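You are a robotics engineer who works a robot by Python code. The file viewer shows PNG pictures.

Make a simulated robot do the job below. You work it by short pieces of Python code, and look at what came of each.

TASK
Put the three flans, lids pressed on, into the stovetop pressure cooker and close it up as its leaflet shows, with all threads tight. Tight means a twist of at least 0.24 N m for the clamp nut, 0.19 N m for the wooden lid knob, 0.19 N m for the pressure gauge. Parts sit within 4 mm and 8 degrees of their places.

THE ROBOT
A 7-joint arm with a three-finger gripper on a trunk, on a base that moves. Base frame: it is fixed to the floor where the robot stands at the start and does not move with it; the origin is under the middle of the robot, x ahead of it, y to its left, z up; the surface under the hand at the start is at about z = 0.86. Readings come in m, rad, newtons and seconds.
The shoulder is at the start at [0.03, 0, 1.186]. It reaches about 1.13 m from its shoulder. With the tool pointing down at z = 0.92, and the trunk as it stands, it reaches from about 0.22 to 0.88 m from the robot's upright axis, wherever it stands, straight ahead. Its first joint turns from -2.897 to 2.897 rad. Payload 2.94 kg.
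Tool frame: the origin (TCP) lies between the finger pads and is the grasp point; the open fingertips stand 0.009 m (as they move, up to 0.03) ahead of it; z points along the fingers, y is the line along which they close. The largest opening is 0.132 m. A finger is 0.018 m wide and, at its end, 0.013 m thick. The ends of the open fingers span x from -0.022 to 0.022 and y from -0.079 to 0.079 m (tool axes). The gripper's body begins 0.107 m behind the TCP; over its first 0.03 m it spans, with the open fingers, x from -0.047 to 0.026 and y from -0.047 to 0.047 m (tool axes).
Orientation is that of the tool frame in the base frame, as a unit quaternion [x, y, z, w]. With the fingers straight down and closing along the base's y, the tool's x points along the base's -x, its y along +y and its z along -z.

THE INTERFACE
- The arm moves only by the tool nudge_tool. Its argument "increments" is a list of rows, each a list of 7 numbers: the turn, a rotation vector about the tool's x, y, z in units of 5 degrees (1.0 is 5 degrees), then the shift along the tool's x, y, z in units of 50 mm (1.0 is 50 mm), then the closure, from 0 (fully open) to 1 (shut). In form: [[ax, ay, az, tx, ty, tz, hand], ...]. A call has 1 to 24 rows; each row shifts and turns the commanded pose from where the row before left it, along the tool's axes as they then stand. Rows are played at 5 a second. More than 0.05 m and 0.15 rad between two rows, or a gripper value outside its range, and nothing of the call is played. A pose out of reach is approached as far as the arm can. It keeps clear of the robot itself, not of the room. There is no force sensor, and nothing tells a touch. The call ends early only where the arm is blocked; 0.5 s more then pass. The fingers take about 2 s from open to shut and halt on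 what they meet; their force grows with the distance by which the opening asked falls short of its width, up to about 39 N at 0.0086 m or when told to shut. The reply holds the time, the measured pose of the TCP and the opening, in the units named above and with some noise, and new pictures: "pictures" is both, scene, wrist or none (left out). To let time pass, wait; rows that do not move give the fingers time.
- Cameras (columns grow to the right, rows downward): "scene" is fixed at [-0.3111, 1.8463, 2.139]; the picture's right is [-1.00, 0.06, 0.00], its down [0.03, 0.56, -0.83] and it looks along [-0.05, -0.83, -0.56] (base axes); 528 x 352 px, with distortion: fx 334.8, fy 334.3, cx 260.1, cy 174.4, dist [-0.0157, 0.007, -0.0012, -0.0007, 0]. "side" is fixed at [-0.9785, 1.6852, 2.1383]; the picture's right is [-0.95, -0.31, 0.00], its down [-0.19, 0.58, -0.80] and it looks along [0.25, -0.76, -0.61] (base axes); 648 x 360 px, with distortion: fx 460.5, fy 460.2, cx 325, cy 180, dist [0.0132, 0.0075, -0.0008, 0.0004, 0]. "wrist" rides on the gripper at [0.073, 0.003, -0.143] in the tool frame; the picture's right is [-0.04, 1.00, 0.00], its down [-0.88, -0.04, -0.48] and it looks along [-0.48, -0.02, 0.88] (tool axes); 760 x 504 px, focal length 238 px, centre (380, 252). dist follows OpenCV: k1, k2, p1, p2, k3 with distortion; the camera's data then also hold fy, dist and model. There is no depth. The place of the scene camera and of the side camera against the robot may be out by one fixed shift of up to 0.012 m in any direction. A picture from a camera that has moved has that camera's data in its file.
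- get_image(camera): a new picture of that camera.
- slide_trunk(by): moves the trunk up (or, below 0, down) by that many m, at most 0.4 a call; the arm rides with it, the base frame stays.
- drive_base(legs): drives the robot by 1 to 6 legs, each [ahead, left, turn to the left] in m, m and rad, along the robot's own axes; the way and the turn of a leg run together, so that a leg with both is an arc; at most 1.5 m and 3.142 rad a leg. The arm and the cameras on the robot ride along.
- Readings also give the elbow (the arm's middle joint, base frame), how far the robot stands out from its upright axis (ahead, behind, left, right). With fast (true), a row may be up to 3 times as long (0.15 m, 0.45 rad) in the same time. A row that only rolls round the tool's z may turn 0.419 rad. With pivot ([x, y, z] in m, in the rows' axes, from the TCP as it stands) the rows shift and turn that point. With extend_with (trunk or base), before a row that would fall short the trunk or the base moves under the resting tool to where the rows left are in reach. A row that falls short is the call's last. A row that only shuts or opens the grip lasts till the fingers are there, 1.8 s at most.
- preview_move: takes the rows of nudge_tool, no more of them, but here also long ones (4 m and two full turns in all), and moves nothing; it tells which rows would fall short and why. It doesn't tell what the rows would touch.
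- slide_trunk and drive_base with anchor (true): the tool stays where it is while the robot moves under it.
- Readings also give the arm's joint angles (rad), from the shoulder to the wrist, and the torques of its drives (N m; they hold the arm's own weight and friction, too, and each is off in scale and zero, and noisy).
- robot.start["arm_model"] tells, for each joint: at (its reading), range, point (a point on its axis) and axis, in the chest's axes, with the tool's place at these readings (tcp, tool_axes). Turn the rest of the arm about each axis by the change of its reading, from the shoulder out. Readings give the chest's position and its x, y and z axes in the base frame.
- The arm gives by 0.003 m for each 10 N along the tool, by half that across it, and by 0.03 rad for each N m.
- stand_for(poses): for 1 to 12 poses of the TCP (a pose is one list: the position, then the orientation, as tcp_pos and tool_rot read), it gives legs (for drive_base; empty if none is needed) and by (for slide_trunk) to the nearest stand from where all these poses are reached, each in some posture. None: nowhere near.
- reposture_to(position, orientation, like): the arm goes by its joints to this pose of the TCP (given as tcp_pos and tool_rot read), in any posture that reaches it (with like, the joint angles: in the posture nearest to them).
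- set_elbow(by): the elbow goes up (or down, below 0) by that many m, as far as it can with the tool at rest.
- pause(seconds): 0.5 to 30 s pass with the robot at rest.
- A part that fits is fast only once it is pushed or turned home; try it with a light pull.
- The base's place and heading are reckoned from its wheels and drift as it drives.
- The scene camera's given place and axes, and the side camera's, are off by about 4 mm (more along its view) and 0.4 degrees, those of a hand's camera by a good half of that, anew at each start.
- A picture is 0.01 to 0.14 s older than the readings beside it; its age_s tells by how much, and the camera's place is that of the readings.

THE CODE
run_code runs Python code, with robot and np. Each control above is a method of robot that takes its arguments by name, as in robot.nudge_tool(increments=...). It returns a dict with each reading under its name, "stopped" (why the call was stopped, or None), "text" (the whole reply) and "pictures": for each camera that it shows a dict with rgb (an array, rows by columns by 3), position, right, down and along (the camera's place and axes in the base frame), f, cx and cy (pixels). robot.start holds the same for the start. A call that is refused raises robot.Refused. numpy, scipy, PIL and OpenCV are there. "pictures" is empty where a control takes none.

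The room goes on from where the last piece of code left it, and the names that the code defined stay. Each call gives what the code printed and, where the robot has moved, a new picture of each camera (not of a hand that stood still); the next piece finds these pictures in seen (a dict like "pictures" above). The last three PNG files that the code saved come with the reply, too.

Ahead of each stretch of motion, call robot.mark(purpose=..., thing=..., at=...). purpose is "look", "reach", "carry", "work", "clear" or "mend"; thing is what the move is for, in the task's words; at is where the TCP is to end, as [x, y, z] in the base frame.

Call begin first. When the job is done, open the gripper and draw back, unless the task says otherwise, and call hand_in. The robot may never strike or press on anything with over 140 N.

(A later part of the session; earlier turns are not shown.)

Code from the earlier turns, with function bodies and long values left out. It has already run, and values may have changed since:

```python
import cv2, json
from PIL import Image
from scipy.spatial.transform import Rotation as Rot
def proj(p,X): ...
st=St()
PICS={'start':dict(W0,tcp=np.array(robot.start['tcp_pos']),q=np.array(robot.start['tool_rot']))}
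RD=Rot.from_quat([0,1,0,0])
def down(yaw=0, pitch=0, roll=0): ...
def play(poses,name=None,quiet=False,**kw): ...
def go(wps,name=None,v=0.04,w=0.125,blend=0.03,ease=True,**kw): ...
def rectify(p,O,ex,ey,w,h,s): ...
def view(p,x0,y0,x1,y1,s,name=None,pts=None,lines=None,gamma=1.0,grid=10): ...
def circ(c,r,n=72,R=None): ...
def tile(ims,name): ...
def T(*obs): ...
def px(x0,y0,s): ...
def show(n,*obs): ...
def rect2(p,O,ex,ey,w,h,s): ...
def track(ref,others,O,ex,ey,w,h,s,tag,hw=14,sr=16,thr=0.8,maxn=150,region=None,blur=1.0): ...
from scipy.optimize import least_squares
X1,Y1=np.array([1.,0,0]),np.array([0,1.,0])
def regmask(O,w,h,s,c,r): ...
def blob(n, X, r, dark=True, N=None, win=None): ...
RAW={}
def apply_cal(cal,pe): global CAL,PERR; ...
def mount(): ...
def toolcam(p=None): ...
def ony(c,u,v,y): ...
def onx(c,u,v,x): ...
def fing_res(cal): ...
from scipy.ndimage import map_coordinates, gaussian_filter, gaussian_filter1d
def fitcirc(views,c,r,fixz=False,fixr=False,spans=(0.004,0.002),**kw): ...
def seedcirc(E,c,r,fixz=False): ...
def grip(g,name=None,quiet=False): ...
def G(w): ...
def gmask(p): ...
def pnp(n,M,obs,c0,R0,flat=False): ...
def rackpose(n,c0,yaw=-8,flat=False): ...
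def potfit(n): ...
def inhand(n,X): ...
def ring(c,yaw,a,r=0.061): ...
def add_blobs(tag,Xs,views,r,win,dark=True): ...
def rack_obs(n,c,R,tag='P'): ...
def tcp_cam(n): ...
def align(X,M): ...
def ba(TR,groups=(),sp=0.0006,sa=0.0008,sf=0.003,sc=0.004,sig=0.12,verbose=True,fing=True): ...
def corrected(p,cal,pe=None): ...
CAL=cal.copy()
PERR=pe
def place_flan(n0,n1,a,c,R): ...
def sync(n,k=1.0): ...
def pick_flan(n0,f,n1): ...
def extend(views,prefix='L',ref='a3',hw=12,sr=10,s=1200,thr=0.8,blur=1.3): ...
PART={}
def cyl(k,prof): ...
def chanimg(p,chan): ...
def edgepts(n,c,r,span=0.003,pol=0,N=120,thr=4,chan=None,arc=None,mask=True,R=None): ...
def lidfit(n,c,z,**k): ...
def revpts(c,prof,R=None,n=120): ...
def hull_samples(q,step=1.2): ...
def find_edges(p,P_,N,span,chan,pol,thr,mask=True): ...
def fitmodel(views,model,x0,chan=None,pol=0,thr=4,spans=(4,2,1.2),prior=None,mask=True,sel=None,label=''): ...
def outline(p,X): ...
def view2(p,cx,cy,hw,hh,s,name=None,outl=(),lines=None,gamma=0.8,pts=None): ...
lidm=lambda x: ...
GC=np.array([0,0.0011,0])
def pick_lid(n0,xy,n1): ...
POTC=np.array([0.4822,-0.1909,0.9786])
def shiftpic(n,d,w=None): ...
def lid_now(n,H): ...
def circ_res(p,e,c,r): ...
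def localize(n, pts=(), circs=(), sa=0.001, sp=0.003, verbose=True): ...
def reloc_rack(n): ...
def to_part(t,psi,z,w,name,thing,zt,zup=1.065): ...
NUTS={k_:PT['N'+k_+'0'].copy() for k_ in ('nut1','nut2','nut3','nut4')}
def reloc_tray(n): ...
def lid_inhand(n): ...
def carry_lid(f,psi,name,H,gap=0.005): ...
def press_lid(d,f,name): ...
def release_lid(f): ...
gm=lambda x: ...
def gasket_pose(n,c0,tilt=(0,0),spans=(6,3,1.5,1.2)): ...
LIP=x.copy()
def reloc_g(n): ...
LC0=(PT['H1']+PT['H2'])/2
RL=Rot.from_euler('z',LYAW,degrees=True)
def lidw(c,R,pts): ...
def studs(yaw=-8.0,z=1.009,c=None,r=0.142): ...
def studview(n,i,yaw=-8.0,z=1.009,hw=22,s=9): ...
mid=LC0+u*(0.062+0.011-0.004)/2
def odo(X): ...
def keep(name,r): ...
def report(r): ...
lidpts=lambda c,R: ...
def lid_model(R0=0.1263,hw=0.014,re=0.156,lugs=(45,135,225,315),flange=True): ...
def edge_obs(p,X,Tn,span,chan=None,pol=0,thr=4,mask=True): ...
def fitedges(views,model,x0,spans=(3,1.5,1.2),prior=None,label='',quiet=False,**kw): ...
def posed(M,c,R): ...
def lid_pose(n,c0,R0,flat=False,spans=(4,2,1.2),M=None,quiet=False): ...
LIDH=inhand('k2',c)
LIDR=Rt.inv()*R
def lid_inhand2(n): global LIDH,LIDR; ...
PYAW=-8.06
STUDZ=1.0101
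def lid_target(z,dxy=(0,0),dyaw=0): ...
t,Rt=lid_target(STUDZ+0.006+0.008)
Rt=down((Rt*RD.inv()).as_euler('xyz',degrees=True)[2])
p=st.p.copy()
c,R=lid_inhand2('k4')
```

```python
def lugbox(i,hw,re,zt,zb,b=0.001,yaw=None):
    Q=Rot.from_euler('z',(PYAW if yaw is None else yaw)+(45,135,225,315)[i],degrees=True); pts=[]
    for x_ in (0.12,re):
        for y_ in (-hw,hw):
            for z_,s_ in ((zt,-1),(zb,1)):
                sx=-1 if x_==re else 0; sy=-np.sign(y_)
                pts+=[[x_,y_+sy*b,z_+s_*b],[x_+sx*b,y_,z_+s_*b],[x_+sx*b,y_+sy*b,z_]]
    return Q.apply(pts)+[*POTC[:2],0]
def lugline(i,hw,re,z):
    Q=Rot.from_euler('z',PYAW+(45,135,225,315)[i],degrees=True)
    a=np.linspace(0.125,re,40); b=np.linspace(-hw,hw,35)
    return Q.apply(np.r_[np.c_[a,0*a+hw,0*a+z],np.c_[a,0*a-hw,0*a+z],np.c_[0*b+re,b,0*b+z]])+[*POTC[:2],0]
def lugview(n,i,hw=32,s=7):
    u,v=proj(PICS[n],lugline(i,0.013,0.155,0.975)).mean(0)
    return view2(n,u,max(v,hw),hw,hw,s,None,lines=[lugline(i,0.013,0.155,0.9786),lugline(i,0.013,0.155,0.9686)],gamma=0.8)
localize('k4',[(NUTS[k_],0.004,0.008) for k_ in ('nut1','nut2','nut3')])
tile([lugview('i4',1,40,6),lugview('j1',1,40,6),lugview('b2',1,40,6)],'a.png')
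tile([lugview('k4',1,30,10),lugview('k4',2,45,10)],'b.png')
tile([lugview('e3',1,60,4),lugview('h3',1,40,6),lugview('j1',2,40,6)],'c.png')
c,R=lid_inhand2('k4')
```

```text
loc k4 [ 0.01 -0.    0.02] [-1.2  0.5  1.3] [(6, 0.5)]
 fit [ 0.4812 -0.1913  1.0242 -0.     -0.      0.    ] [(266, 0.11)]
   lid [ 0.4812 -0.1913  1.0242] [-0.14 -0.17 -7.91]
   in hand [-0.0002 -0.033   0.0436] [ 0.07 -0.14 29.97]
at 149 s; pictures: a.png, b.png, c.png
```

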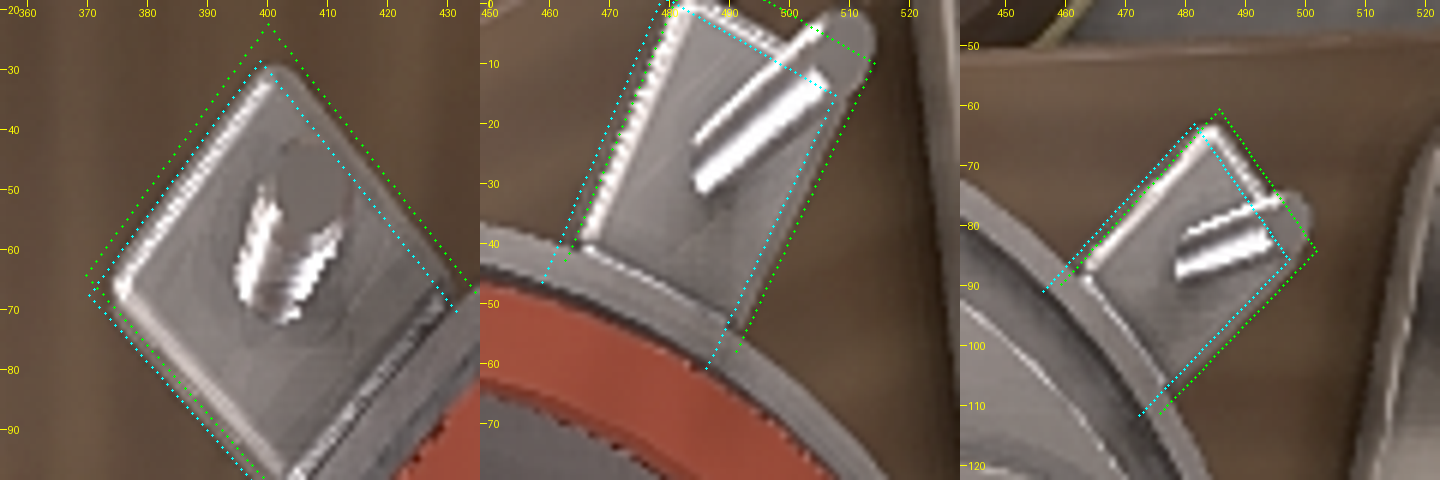

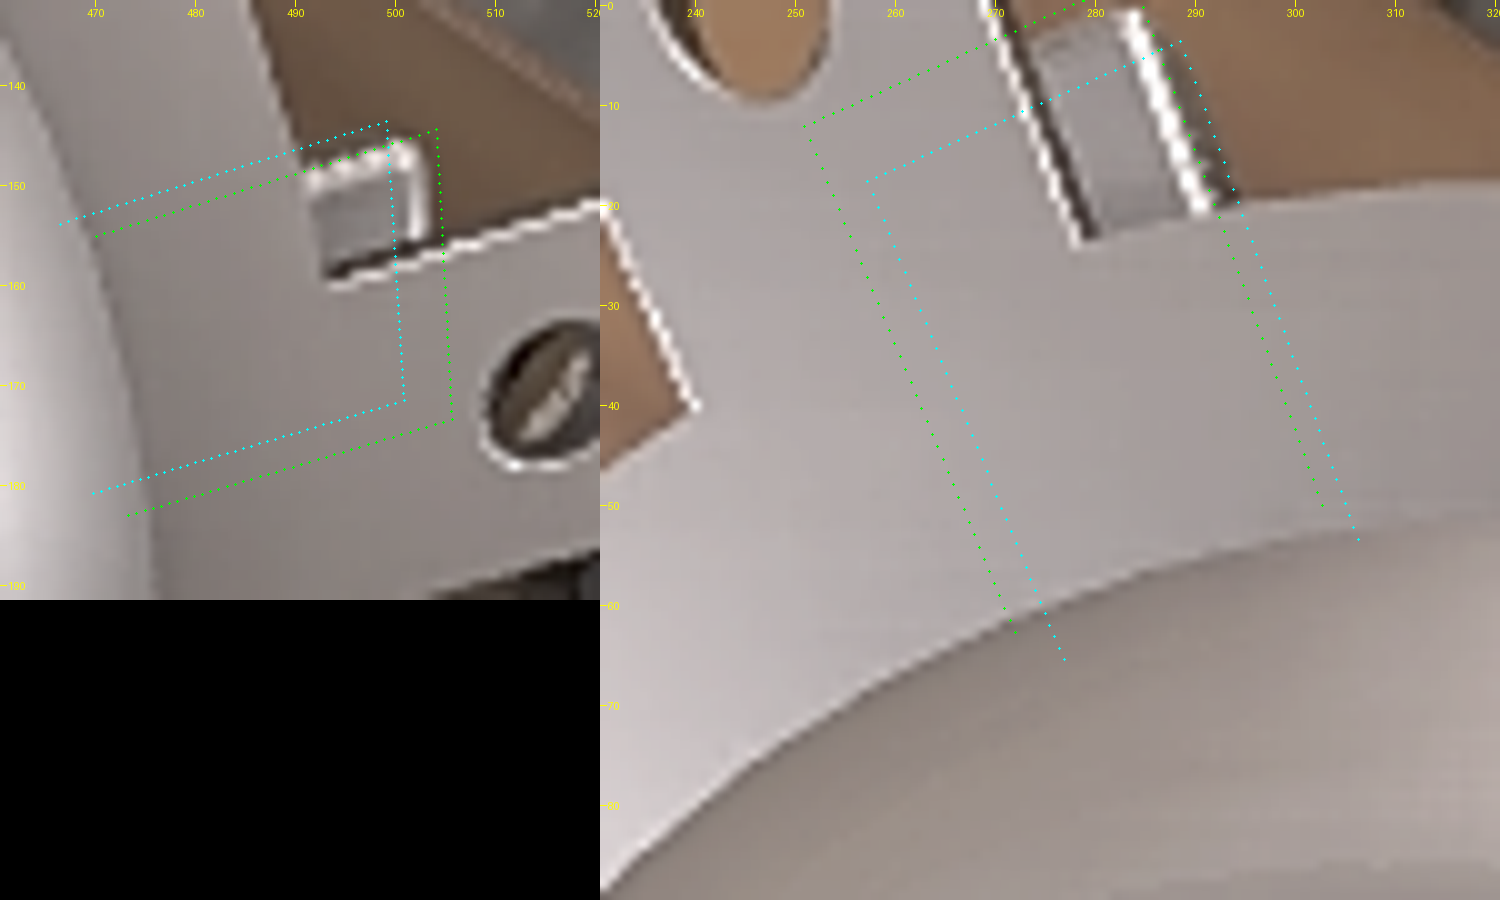

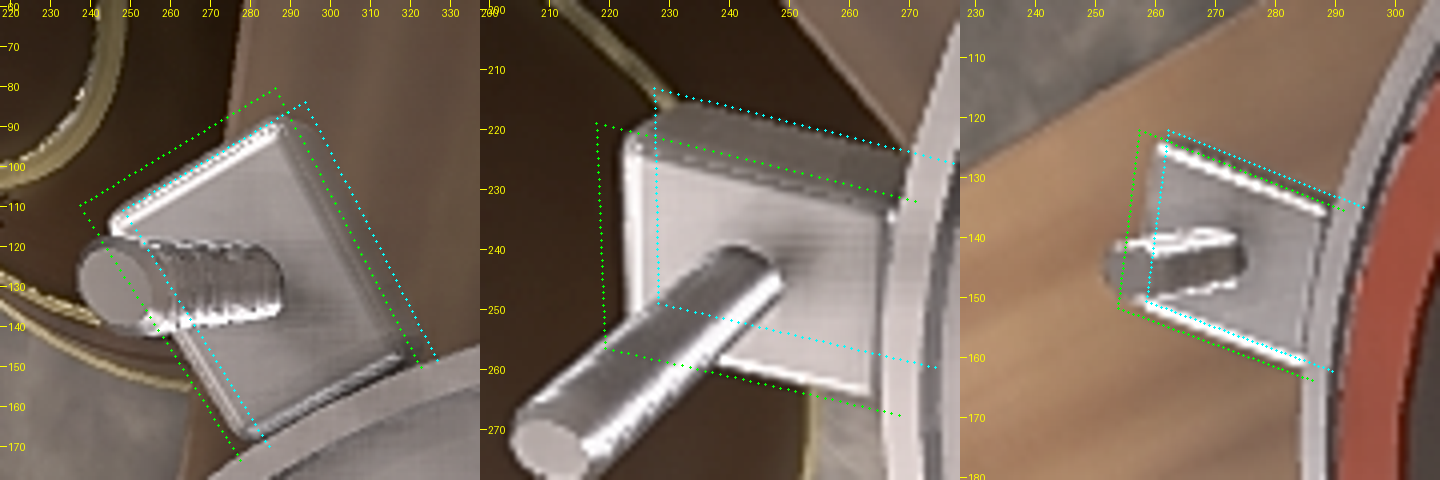

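```python
def lug_mask(n,i,lidpose=None):
    p=PICS[n]; M=gmask(p).copy()
    pg=lambda X:cv2.convexHull(proj(p,X).astype(np.float32)).round().astype(np.int32)
    O=np.zeros_like(M); S=studs(PYAW,STUDZ)[i]
    cv2.fillPoly(O,[pg(revpts(S,[(0.0045,0),(0.0045,-0.032)],n=24))],255)
    X=revpts(LIP[:3],[(0.1275,0),(0.1275,-0.004)],n=180); X=X[((X-p['position'])@p['along'])>0.03]; cv2.fillPoly(O,[pg(X)],255)
    if lidpose is not None:
        c,R=lidpose; cv2.fillPoly(O,[pg(revpts(c,[(0.1275,0),(0.1275,-0.006)],R,n=180))],255)
        for a in (45,135,225,315):
            Q=R*Rot.from_euler('z',a,degrees=True); cv2.fillPoly(O,[pg(c+Q.apply([[x_,y_,z_] for x_ in (0.12,0.1555) for y_ in (-0.0133,0.0133) for z_ in (0,-0.006)]))],255)
    M[cv2.dilate(O,np.ones((2,2),np.uint8))>0]=0
    return M
VL=[('i4',1),('j1',1),('b2',1),('e3',1),('h3',1),('j1',2),('b2',2),('e4',1),('h4',1)]
localize('b2',[],[(LIP[:3],LIP[3],dict(pol=0,arc=[(90,270)]))]); 
xd=np.array([0.012,0.153,0.9776,0.9686,PYAW])
for sp in (3,1.5):
    E=[]
    for n,i in VL:
        P_,N=hull_samples(proj(PICS[n],lugbox(i,*xd[:4],yaw=xd[4])),0.8); E.append(find_edges(PICS[n],P_,N,sp,'sat',1,2,lug_mask(n,i)))
    f_=lambda y:[(N*e).sum(1)-(N@proj(PICS[n],lugbox(i,*y[:4],yaw=y[4])).T).max(1) for (n,i),(e,N) in zip(VL,E)]
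    xd=least_squares(lambda y:np.concatenate(f_(y)),xd,loss='cauchy',f_scale=0.3,x_scale=[.001]*4+[0.3]).x
print(xd,[(len(o),np.median(np.abs(o)).round(2)) for o in f_(xd)])
def loc_lid_hover(n,verbose=True):
    B=[(NUTS[k_],blob(n,NUTS[k_],0.004,win=0.008)) for k_ in ('nut1','nut2','nut3')]; B=[(X,b[1:]) for X,b in B if b]
    for sp in (2,1.2):
        p,Rt=tcp_cam(n); lp=(p+Rt.apply(LIDH),Rt*LIDR); E=[]
        for i in (1,2):
            P_,N=hull_samples(proj(PICS[n],lugbox(i,*xd[:4],yaw=xd[4])),0.6); E.append((i,*find_edges(PICS[n],P_,N,sp,'sat',1,1.5,lug_mask(n,i,lp))))
        def rs(pe):
            p=corrected(RAW[n],CAL,pe)
            return [(proj(p,np.array([b[0] for b in B]))-np.array([b[1] for b in B])).ravel()/0.2]+[((N*e).sum(1)-(N@proj(p,lugbox(i,*xd[:4],yaw=xd[4])).T).max(1))/0.8 for i,e,N in E]
        s=least_squares(lambda pe:np.concatenate(rs(pe)+[pe/np.array([0.001,0.001,0.002,0.002,0.002,0.001])]),PERR.get(n,np.zeros(6)),x_scale=0.001)
        PERR[n]=s.x; PICS[n]=corrected(RAW[n],CAL,s.x)
    print('loc',np.degrees(s.x[:3]).round(2),(s.x[3:]*1e3).round(1),[(len(o),np.sqrt((o**2).mean()).round(2) if len(o) else 0) for o in rs(s.x)])
    c,R=lid_inhand2(n)
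    H=c+R.apply([0.142*np.array([np.cos(a),np.sin(a),0])-[0,0,0.006] for a in np.radians([45,135,225,315])])
    print('hole - stud mm',((H-studs(xd[4],STUDZ))*1e3).round(1).tolist()); return c,R
c,R=loc_lid_hover('k4')
```

```text
loc b2 [ 0.01  0.   -0.  ] [ 0.1 -0.1 -0.9] [(61, 0.4)]
[ 0.0125  0.1535  0.9784  0.9675 -8.062 ] [(157, np.float64(0.37)), (83, np.float64(0.22)), (84, np.float64(0.2)), (181, np.float64(0.26)), (115, np.float64(0.27)), (77, np.float64(0.34)), (84, np.float64(0.3)), (244, np.float64(0.34)), (126, np.float64(0.33))]
loc [ 0.2  -0.03 -0.01] [-1.5  0.1 -0.9] [(6, np.float64(0.95)), (26, np.float64(1.0)), (30, np.float64(0.79))]
 fit [ 0.481  -0.1912  1.0221 -0.      0.     -0.    ] [(266, 0.11)]
   lid [ 0.481  -0.1912  1.0221] [ 0.05 -0.17 -7.94]
   in hand [-0.0002 -0.033   0.0436] [ 0.07 -0.14 29.97]
hole - stud mm [[-1.3, -0.0, 6.4], [-1.4, -0.4, 5.8], [-1.0, -0.5, 5.6], [-0.9, -0.1, 6.2]]
at 149 s; pictures: none, as the robot has not moved
```

```python
go([(st.p+[0.0013,0.0003,-0.004],Rot.from_euler('z',-0.12,degrees=True)*st.R)],'k5')
c,R=loc_lid_hover('k5')
localize('k5',[(NUTS[k_],0.004,0.008) for k_ in ('nut1','nut2','nut3')]); c,R=lid_inhand2('k5')
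tile([view2('k5',512,168,22,22,16,None,lines=[circ(studs(PYAW,STUDZ)[1],0.003,24),circ(studs(PYAW,STUDZ)[1]-[0,0,0.001],0.004,24)]),view2('k5',250,22,22,22,16,None,lines=[circ(studs(PYAW,STUDZ)[2],0.003,24),circ(studs(PYAW,STUDZ)[2]-[0,0,0.001],0.004,24)])],'a.png')
```

```text
t 149.4 tcp [ 0.4685 -0.1601  1.0642] err mm [-2.7 -0.1  0.5] ang [-0.11 -0.02  0.27] open 0.0752 stop None
   q [-0.024, -0.119, 0.567, 1.895, -0.002, 0.796, -0.36] tau [-0.56, -17.2, -27.02, -18.29, 0.09, -0.21, -0.17]
loc [ 0.14 -0.01 -0.11] [-1.  -0.  -1.6] [(6, np.float64(0.72)), (21, np.float64(0.97)), (29, np.float64(0.48))]
 fit [ 0.4814 -0.191   1.0189 -0.0001  0.0001  0.    ] [(267, 0.11)]
   lid [ 0.4814 -0.191   1.0189] [-0.07 -0.17 -7.94]
   in hand [-0.0002 -0.033   0.0436] [ 0.07 -0.14 29.97]
hole - stud mm [[-1.0, 0.1, 3.0], [-1.1, -0.3, 2.4], [-0.6, -0.3, 2.6], [-0.6, 0.1, 3.2]]
loc k5 [-0.01  0.01 -0.05] [-0.6  0.3  0.1] [(6, 0.3)]
 fit [ 0.4817 -0.191   1.0206  0.     -0.     -0.    ] [(267, 0.1)]
   lid [ 0.4817 -0.191   1.0206] [-0.22 -0.17 -7.88]
   in hand [-0.0002 -0.033   0.0436] [ 0.07 -0.14 29.97]
at 149 s; pictures: scene, wrist, side, a.png
```

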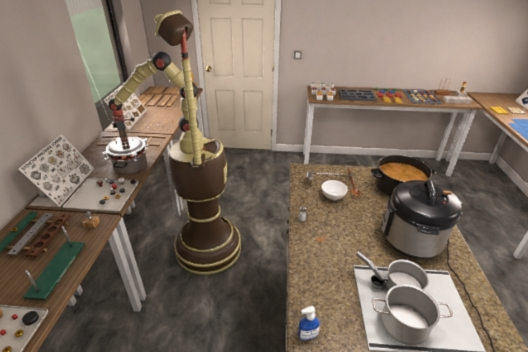

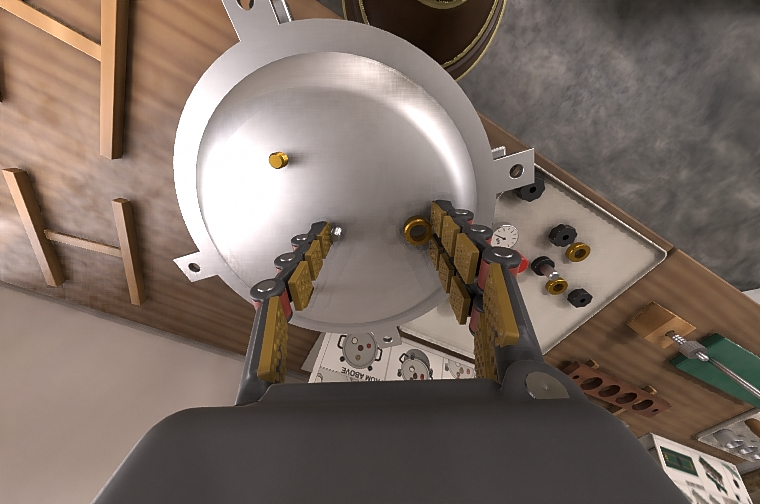

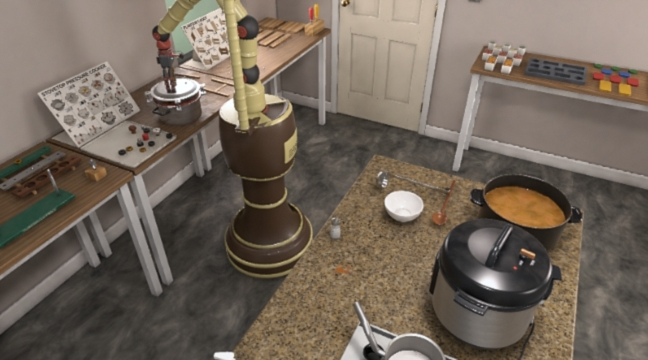

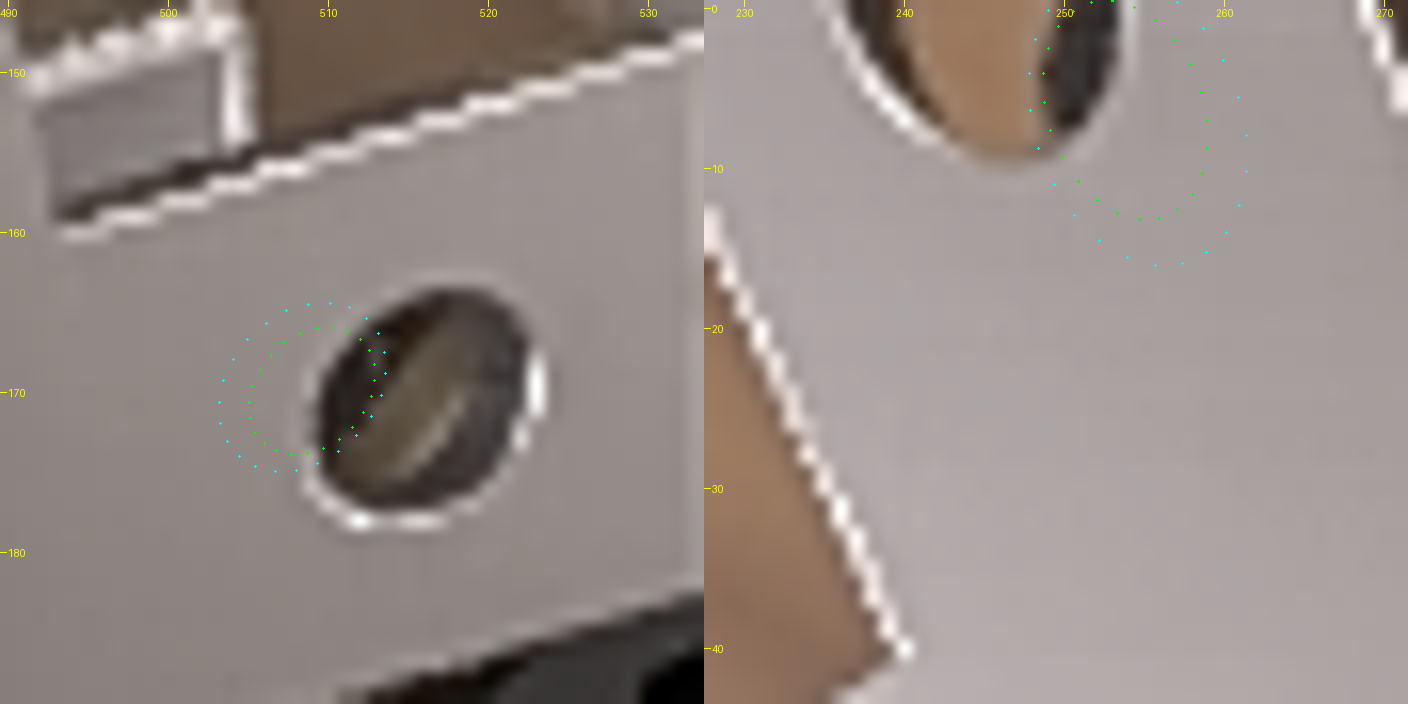

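```python
p=st.p+[0.0007,0.0001,0]; Rn=Rot.from_euler('z',-0.15,degrees=True)*st.R
play([(p+[0,0,z],Rn,1.0) for z in (-0.0008,-0.0025,-0.0045,-0.0065,-0.009,-0.012)],'k6')
localize('k6',[(NUTS[k_],0.004,0.008) for k_ in ('nut1','nut2','nut3')]); c,R=lid_inhand2('k6')
def holeviews(n,c,R,name,hw=16,s=12):
    ims=[]
    for a in (45,135,225,315):
        u,v=proj(PICS[n],c+R.apply(0.142*np.array([np.cos(np.radians(a)),np.sin(np.radians(a)),0])))[0]; ims.append(view2(n,u,max(v,hw),hw,hw,s))
    tile(ims,name)
holeviews('k6',c,R,'a.png')
```

```text
t 151.0 tcp [ 0.4715 -0.1601  1.0517] err mm [-0.4 -0.2 -0. ] ang [-0.23 -0.04  0.06] open 0.0752 stop None
   q [-0.026, -0.106, 0.581, 1.895, -0.003, 0.766, -0.349] tau [-0.86, -16.72, -26.49, -18.33, 0.22, -0.41, -0.24]
loc k6 [-0.01  0.01 -0.03] [-0.9  0.1 -0.3] [(6, 0.2)]
 fit [ 0.4831 -0.1909  1.0074  0.0039 -0.0063  0.0007] [(273, 0.12)]
   lid [ 0.4831 -0.1909  1.0074] [ 0.06 -0.7  -8.24]
   in hand [-0.0004 -0.033   0.0437] [-0.2  -0.46 29.93]
at 151 s; pictures: scene, wrist, side, a.png
```

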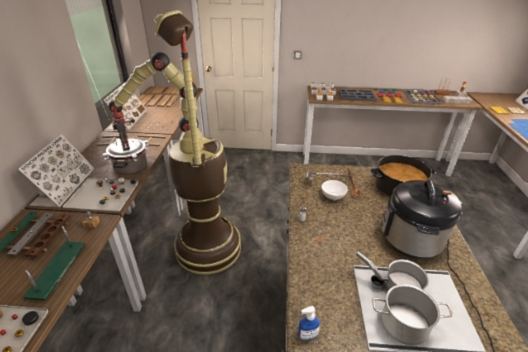

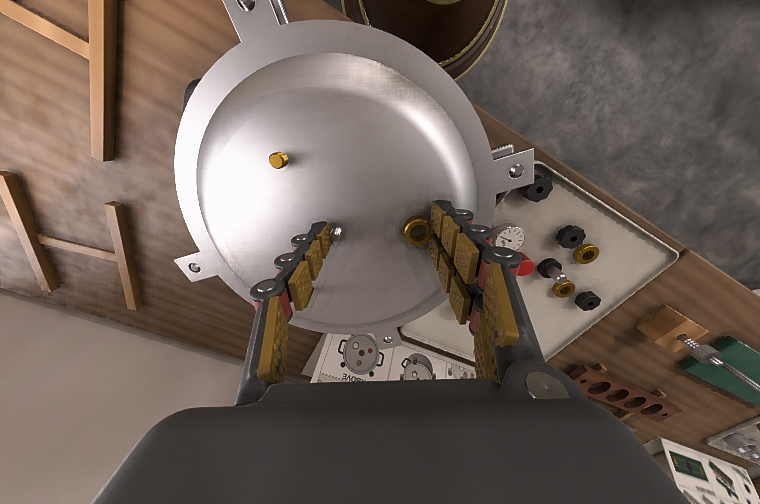

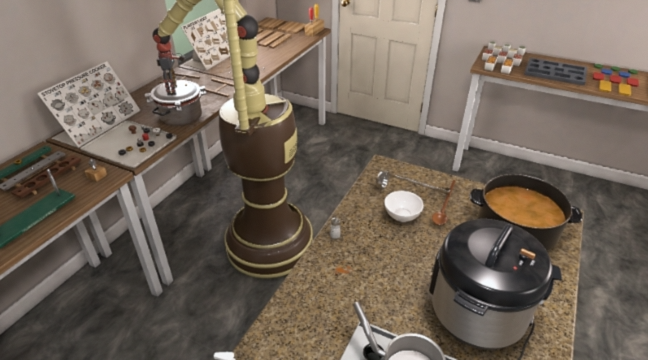

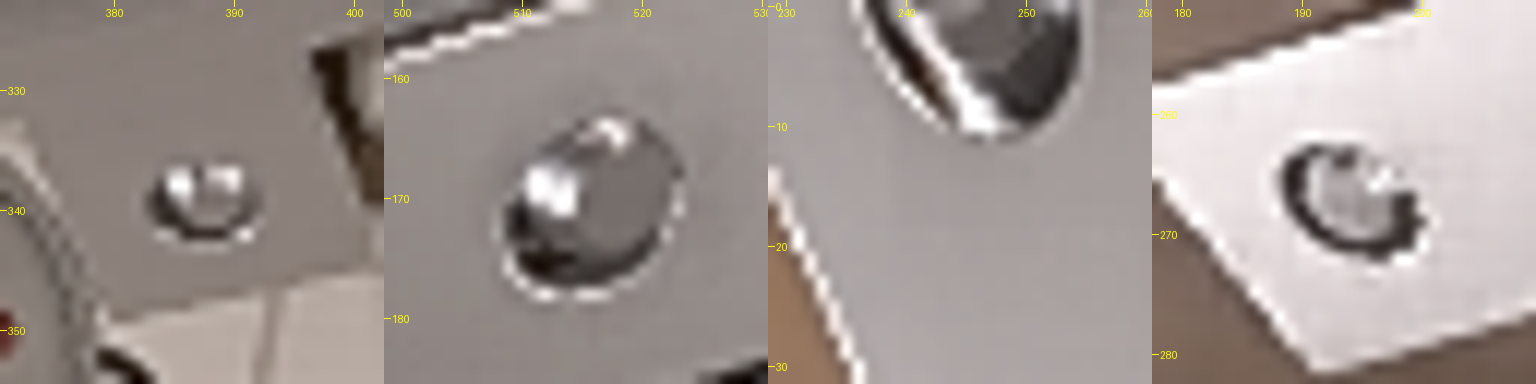

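```python
p=st.p+[-0.0009,0,0]; Rn=Rot.from_euler('z',0.12,degrees=True)*st.R
play([(p+[0,0,z],Rn,1.0) for z in (-0.0015,-0.004,-0.007,-0.010,-0.0125,-0.0148,-0.0168)],'k7')
localize('k7',[(NUTS[k_],0.004,0.008) for k_ in ('nut1','nut2','nut3')]); c,R=lid_inhand2('k7')
holeviews('k7',c,R,'a.png',hw=22,s=9)
```

```text
t 153.2 tcp [ 0.4695 -0.1598  1.0367] err mm [-1.5  0.1  1.8] ang [ 0.02 -0.11 -0.06] open 0.0752 stop None
   q [-0.024, -0.091, 0.6, 1.899, -0.002, 0.728, -0.349] tau [-1.26, -15.62, -24.31, -16.74, 0.12, -0.47, -0.04]
loc k7 [-0.01  0.01 -0.04] [-1.3  1.   0.2] [(6, 0.5)]
 fit [ 0.4819 -0.1912  0.9915 -0.002   0.0107  0.0001] [(268, 0.18)]
   lid [ 0.4819 -0.1912  0.9915] [-0.02 -0.06 -8.29]
   in hand [-0.0002 -0.0329  0.0437] [ 0.    0.13 29.92]
at 153 s; pictures: scene, wrist, side, a.png
```

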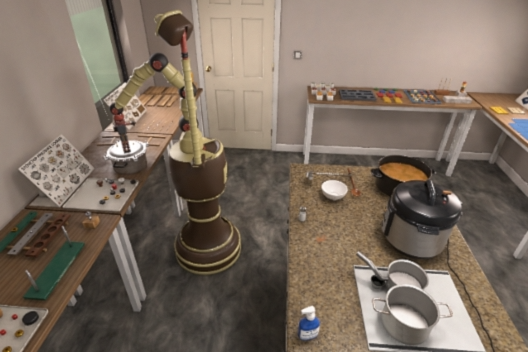

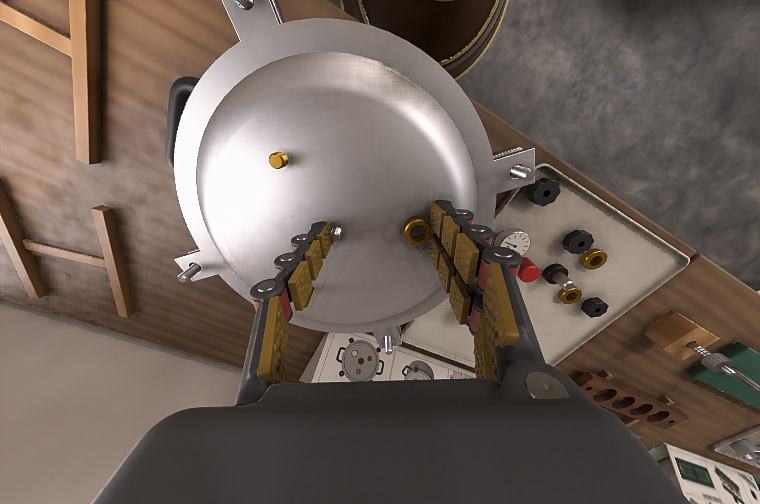

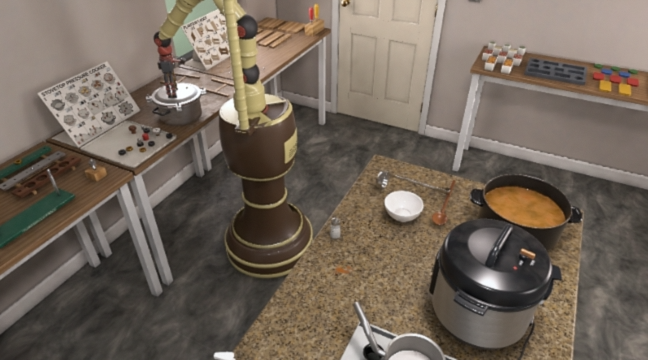

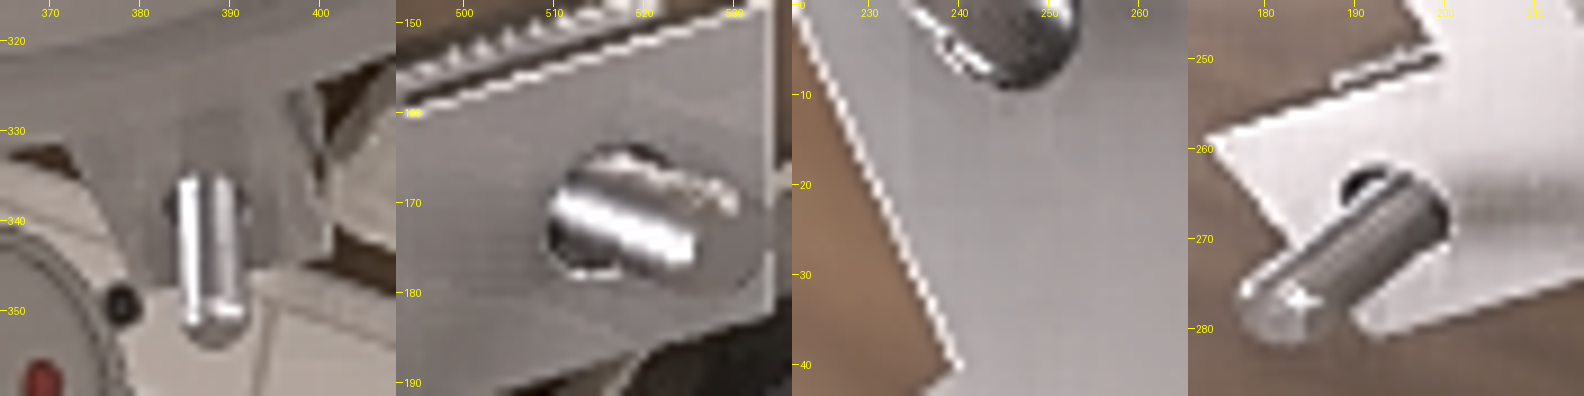

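```python
LIDC=c.copy(); LIDYAW=-8.29
def top(n,X,w=0.025,s=8000,gamma=0.6):
    im=rectify(PICS[n],np.array(X)+[w,w,0],-Y1,-X1,2*w,2*w,s)
    return Image.fromarray((255*(im/255.)**gamma).astype(np.uint8))
tile([top('e1',NUTS['nut1']),top('f2',NUTS['nut2']),top('g2',NUTS['nut3']),top('c2',NUTS['nut4'])],'a.png')
def sideview(n,k_,prof,hw=32,s=8):
    X=NUTS[k_]; u,v=proj(PICS[n],X-[0,0,0.008])[0]
    return view2(n,u,max(v,hw),hw,hw,s,None,lines=[circ((*X[:2],z),r,40) for r,z in prof],gamma=0.55)
pr=[(0.0175,0.8836),(0.0175,0.8716),(0.009,0.864)]
tile([sideview('f2','nut1',pr,45,6),sideview('g2','nut1',pr,30,9),sideview('e1','nut1',pr,30,9)],'b.png')
tile([sideview('b4','nut2',pr,45,6),sideview('h4','nut1',pr,45,6),sideview('g2','nut2',pr,30,9)],'c.png')
```

```text
at 153 s; pictures: a.png, b.png, c.png
```

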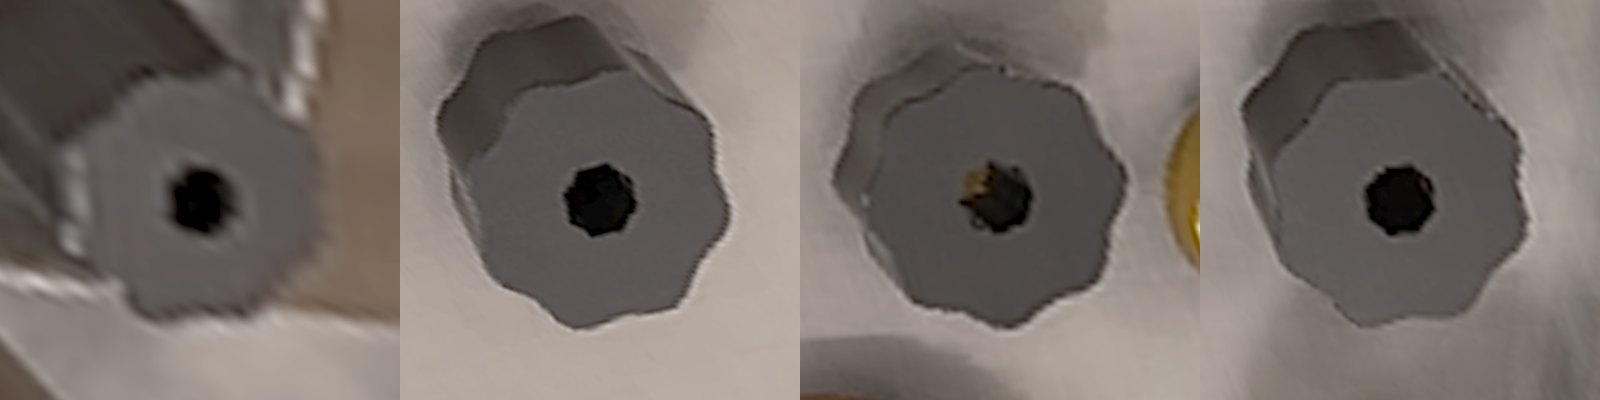

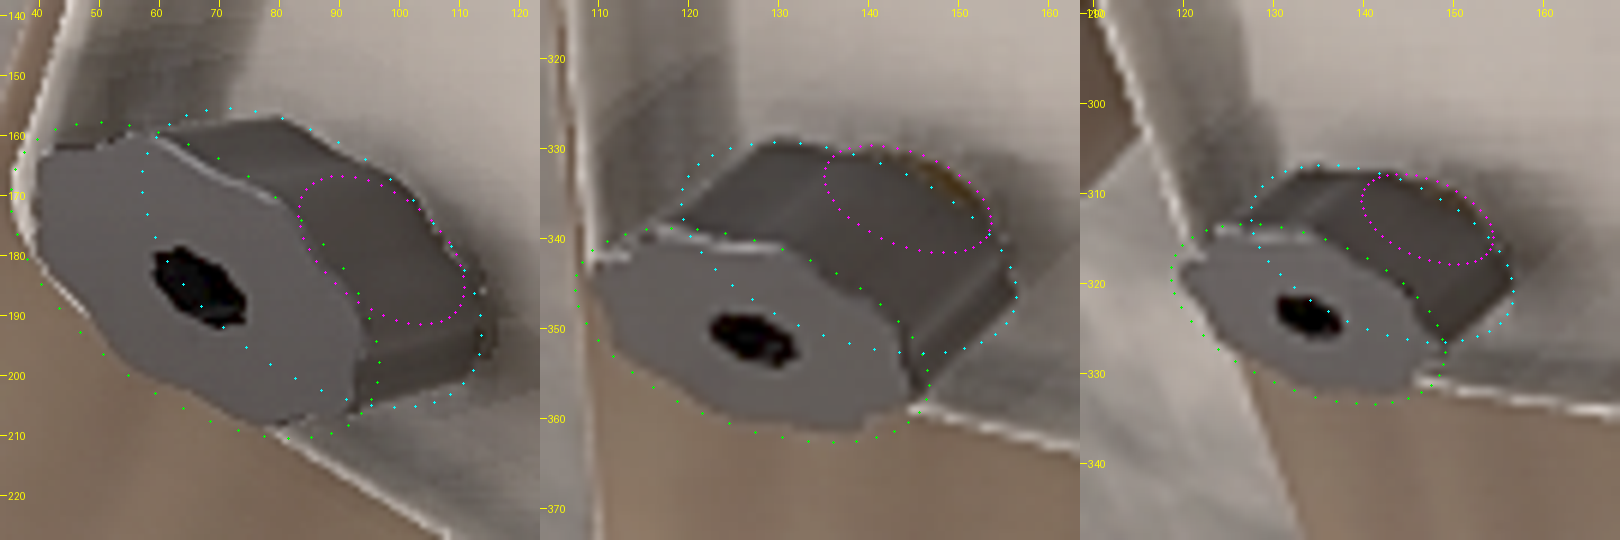

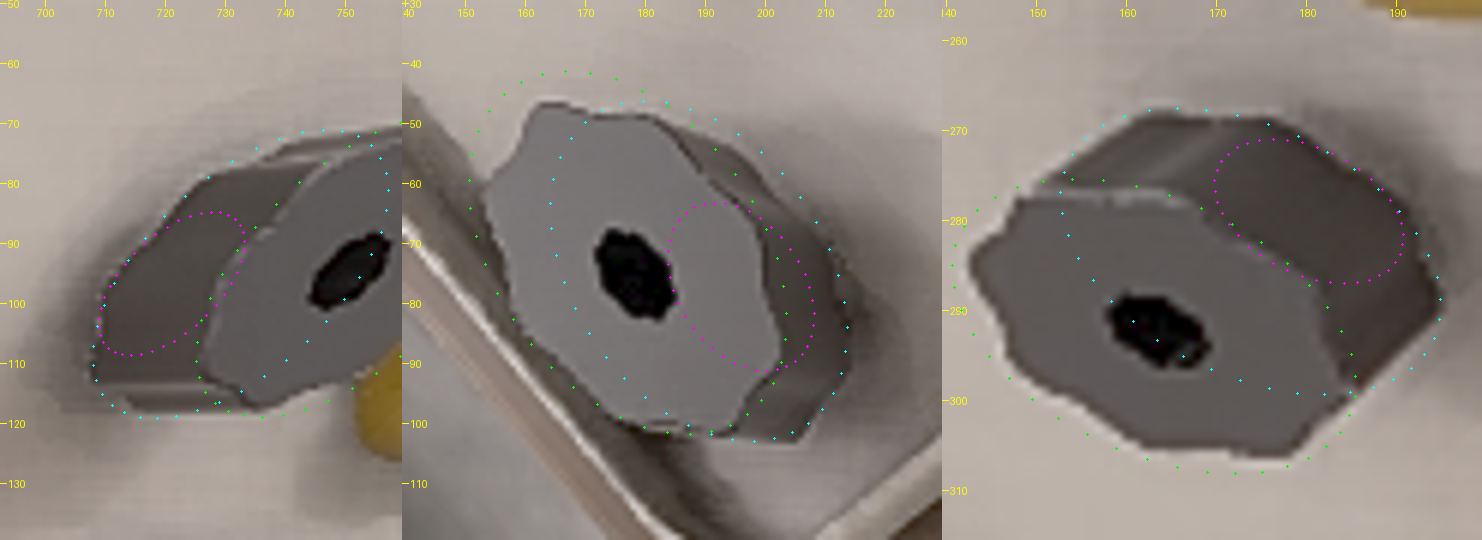

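```python
def nutpts(c,ang,r=0.0168,h=0.0125,R=None):
    a=np.concatenate([ang+np.arange(8)*np.pi/4+d for d in (-0.04,0.04)])
    X=np.concatenate([np.c_[r*np.cos(a),r*np.sin(a),0*a+z] for z in (0,-h)])
    return np.array(c)+(X if R is None else R.apply(X))
def nut_angle(views,X,z=None):
    # phase of the 8 lobes from the silhouette: try all phases, keep the best edge response
    best=[]
    for ang in np.radians(np.arange(0,45,1.5)):
        sc=0
        for n in views:
            p=PICS[n]; g=gaussian_filter(chanimg(p,'log'),0.6); M=gmask(p)
            P_,N=hull_samples(proj(p,nutpts(X,ang,r=0.0165)),0.7)
            a=P_+0.6*N; b=P_-1.2*N; ok=(a.min(1)>1)&(a[:,0]<758)&(a[:,1]<502)
            ok[ok]=M[a[ok,1].astype(int),a[ok,0].astype(int)]>0
            if ok.sum()>10: sc+=(map_coordinates(g,[a[ok,1],a[ok,0]],order=1)-map_coordinates(g,[b[ok,1],b[ok,0]],order=1)).mean()
        best.append(sc)
    ph=np.angle((np.array(best)*np.exp(8j*np.radians(np.arange(0,45,1.5)))).sum())/8
    return ph
NV={'nut1':['b2','b3','f2','h3','h4','c1'],'nut2':['b2','f1','f2','d1','e1','g2'],'nut3':['f1','e1','g2','h2','b2'],'nut4':['c1','c2','f1','f2','b2','j1']}
NANG={}
for k_,vs in NV.items():
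    a0=nut_angle(vs,NUTS[k_])
    x=fitmodel(vs,lambda x:nutpts((*x[:2],NUTS[k_][2]),x[2],x[3],x[4]),[*NUTS[k_][:2],a0,0.0165,0.0125],chan='log',pol=1,spans=(2,1.2),label=k_); NANG[k_]=np.degrees(x[2]); print('   ',np.degrees(a0),NANG[k_])
OBST={'gauge':(PART['gauge'],0.021),'red':(PART['red'],0.0135),'weight':(PART['weight'],0.016),'ring1':(PART['ring1'],0.016),'ring2':(PART['ring2'],0.016),'knob':(PART['knob'],0.019),'pin':(PART['pin'],0.005)}
for k_ in NUTS: OBST[k_]=(NUTS[k_],0.017)
def clearance(xy,psi,w,skip,ztip):
    R=down(psi); out=[]
    for k_,(X,r_) in OBST.items():
        if k_ in skip or X[2]<ztip-0.002: continue
        d=R.inv().apply(np.r_[X[:2]-xy[:2],0])
        for (x0,x1,y0,y1) in ((-0.022,0.022,w/2,w/2+0.019),(-0.009,0.009,-w/2-0.019,-w/2)):
            out.append((np.hypot(max(x0-d[0],0,d[0]-x1),max(y0-d[1],0,d[1]-y1))-r_,k_))
    return min(out) if out else (1,'')
for k_ in NUTS:
    print(k_,[(round(ps),round(clearance(NUTS[k_],ps,0.046,[k_],0.87)[0]*1e3)) for ps in (NANG[k_]+22.5+45*np.arange(-4,4))])
```

```text
nut1 fit [0.4048 0.036  0.2927 0.0161 0.0139] [(54, 0.55), (124, 0.34), (120, 0.54), (52, 0.47), (51, 0.32), (86, 0.43)]
    18.437386124077484 16.773011763906517
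nut2 fit [ 0.4477  0.1271 -0.1721  0.0166  0.0131] [(42, 0.41), (146, 0.28), (182, 0.27), (124, 0.15), (92, 0.19), (117, 0.22)]
    -9.898527689704881 -9.860225727934072
nut3 fit [0.5357 0.2377 0.128  0.0165 0.0142] [(135, 0.42), (107, 0.29), (127, 0.56), (122, 0.24), (45, 0.41)]
    7.338212699495995 7.336511263361492
nut4 fit [ 0.546   0.0282 -0.2836  0.0165  0.0133] [(105, 0.24), (149, 0.28), (93, 0.2), (107, 0.21), (51, 0.52), (72, 0.57)]
    -16.276022263972617 -16.25028341151891
nut1 [(-141, 12), (-96, 10), (-51, 8), (-6, 33), (39, 25), (84, 10), (129, 20), (174, 37)]
nut2 [(-167, 3), (-122, 4), (-77, 0), (-32, -6), (13, -9), (58, 16), (103, 0), (148, -5)]
nut3 [(-150, -10), (-105, 13), (-60, 13), (-15, -11), (30, 3), (75, 23), (120, 0), (165, -11)]
nut4 [(-174, 9), (-129, -4), (-84, -3), (-39, 0), (6, 7), (51, -4), (96, 4), (141, 9)]
at 153 s; pictures: none, as the robot has not moved
```

```python
robot.mark(purpose='clear',thing='cooker lid',at=[0.46,-0.13,1.09])
grip(G(0.088),quiet=True)
robot.mark(purpose='reach',thing='clamp nut',at=[0.405,0.036,0.9015])
p=st.p.copy()
go([(p+[0,0,0.025],),((0.462,-0.135,1.095),down(55),G(0.075))],'l1',blend=0.015)
RLp=Rot.from_euler('z',LIDYAW,degrees=True)
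c,R=lid_pose('l1',LIDC,RLp)
view('l1',130,0,630,380,3.2,'a.png',lines=[circ(S,0.003,24) for S in studs(PYAW,STUDZ)],grid=20)
```

```text
t 156.8 tcp [ 0.4603 -0.135   1.0947] err mm [-1.7  0.  -0.3] ang [0.   0.   0.18] open 0.0743 stop None
   q [-0.082, -0.159, 0.532, 1.904, 0.0, 0.859, -0.88] tau [-0.23, -13.04, -21.05, -15.3, 0.18, -0.11, -0.06]
 fit [ 0.4815 -0.1911  0.9912  0.0038  0.0023  0.0013] [(213, 0.11)]
   lid [ 0.4815 -0.1911  0.9912] [ 0.2   0.16 -8.21]
at 157 s; pictures: scene, wrist, side, a.png
```

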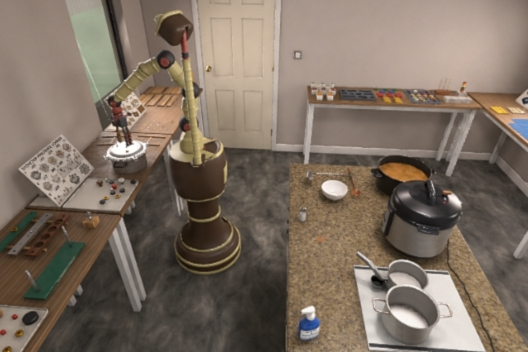

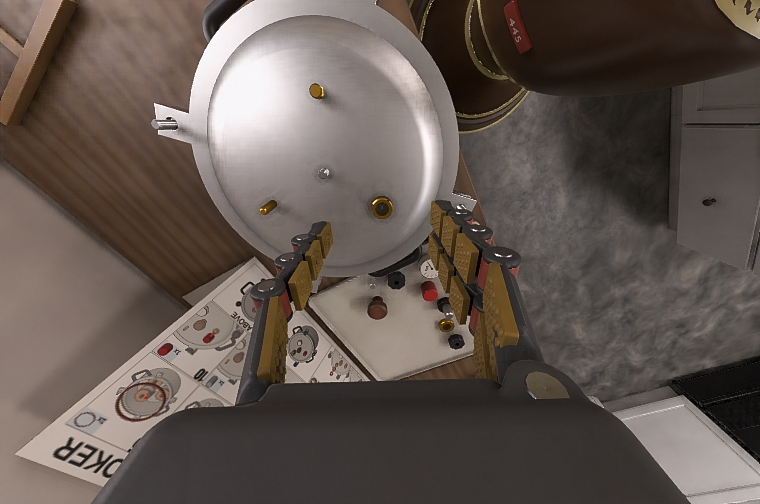

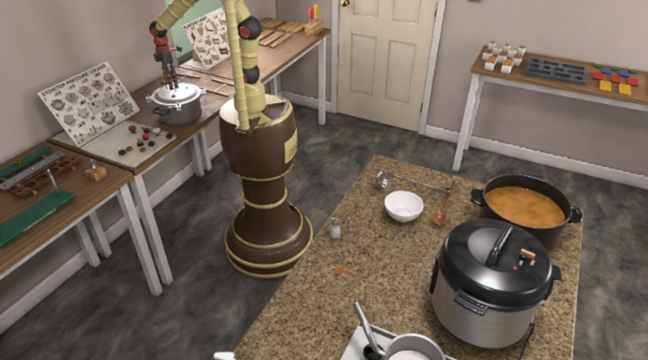

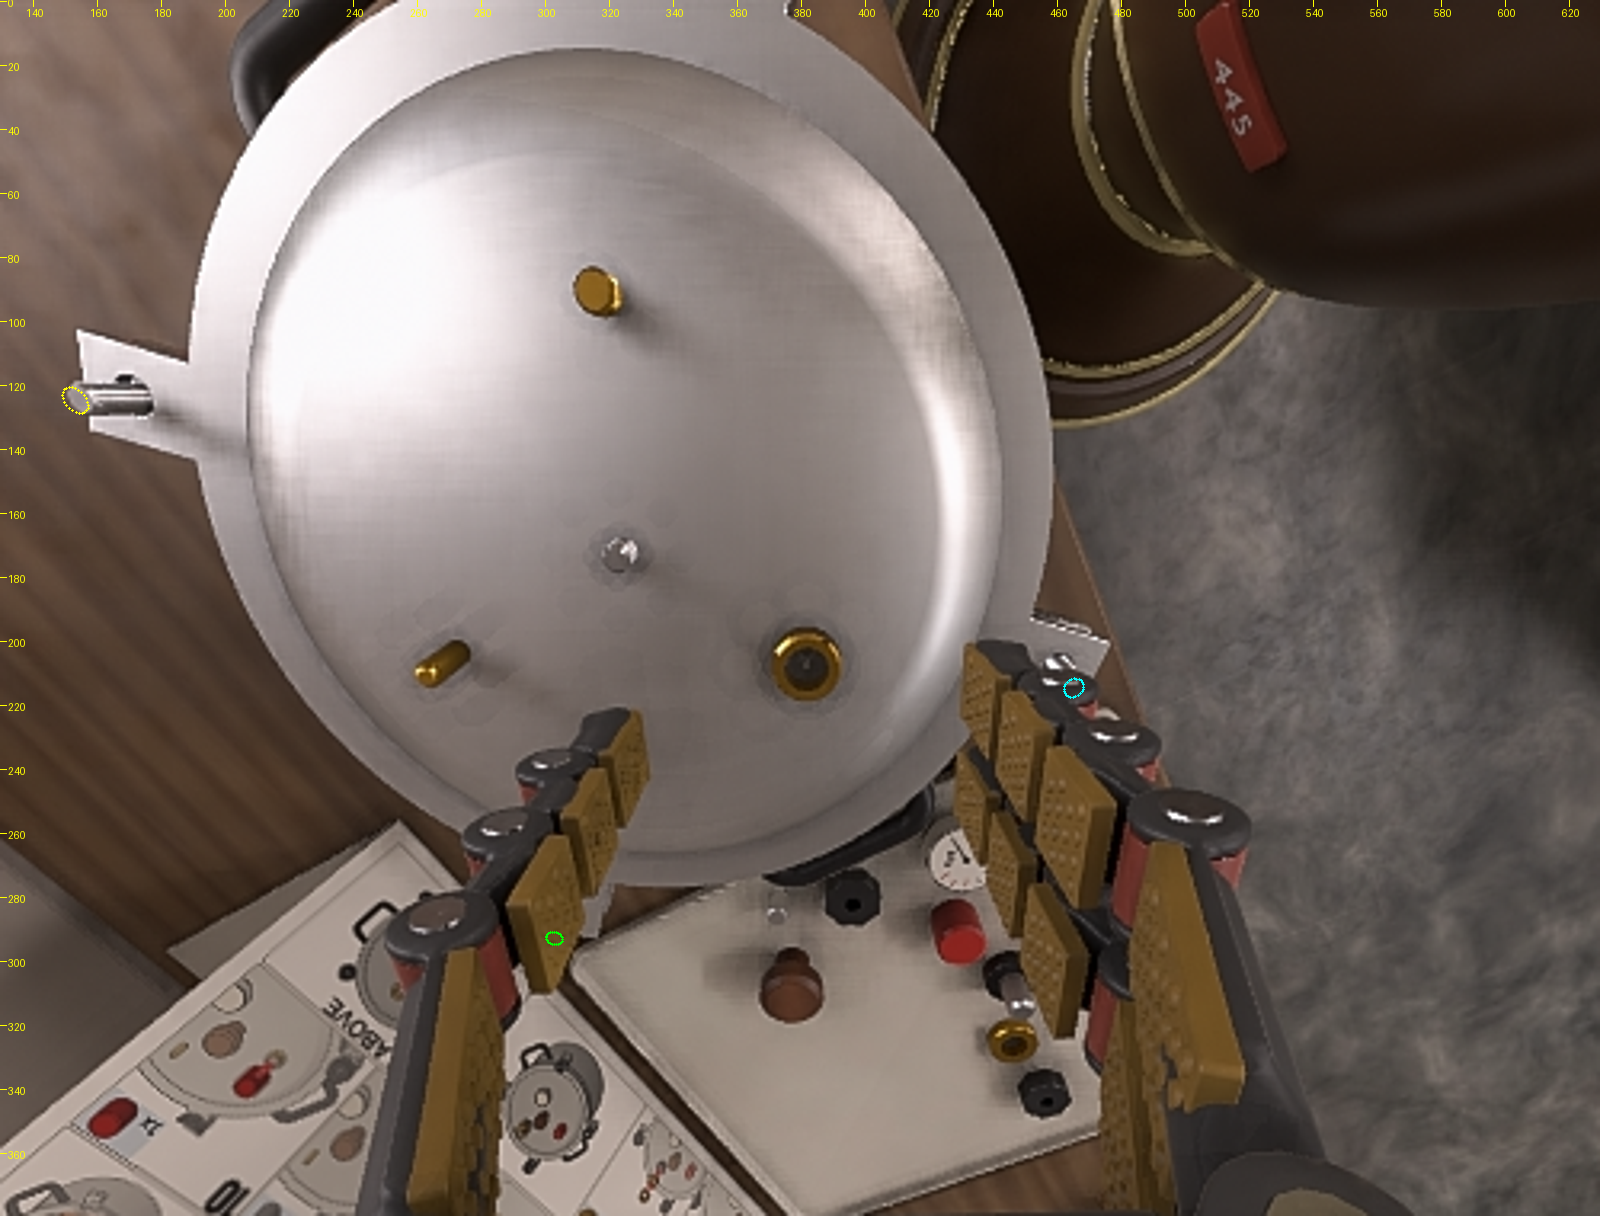

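```python
psi=NANG['nut1']+22.5+135; R1=down(psi); X=NUTS['nut1']; t=np.array([X[0],X[1],0.932])-R1.apply(GC)
go([((0.425,-0.01,1.085),down(130),G(0.055)),(t+[0.002,0,0.08],down(psi-8),G(0.046)),(t,R1,G(0.046))],'m1',w=0.14,blend=0.03)
reloc_tray('m1')
x=fitmodel(['m1'],lambda x:nutpts((*x[:2],0.8836),x[2],0.0165,0.0132),[*X[:2],np.radians(NANG['nut1'])],chan='log',pol=1,spans=(2,1.2)); print(np.degrees(x[2]),tcp_cam('m1')[0])
view2('m1',380,222,50,45,12,'a.png',outl=[nutpts((*x[:2],0.8836),x[2],0.0165,0.0132)],gamma=0.6)
```

```text
t 161.4 tcp [0.4025 0.037  0.9315] err mm [-2.4 -0.4 -0.5] ang [-0.35 -0.1   0.24] open 0.0455 stop None
   q [-0.515, 0.026, 0.724, 1.895, -0.005, 0.49, -2.525] tau [-0.23, -15.27, -21.43, -11.4, 0.34, -0.17, -0.18]
loc m1 [-0.    0.   -0.07] [-2.4 -0.3  0.1] [(6, 0.4)]
 fit [0.4038 0.0362 0.2199] [(57, 0.44)]
12.59906539172812 [0.4022 0.0396 0.9314]
at 161 s; pictures: scene, wrist, side, a.png
```

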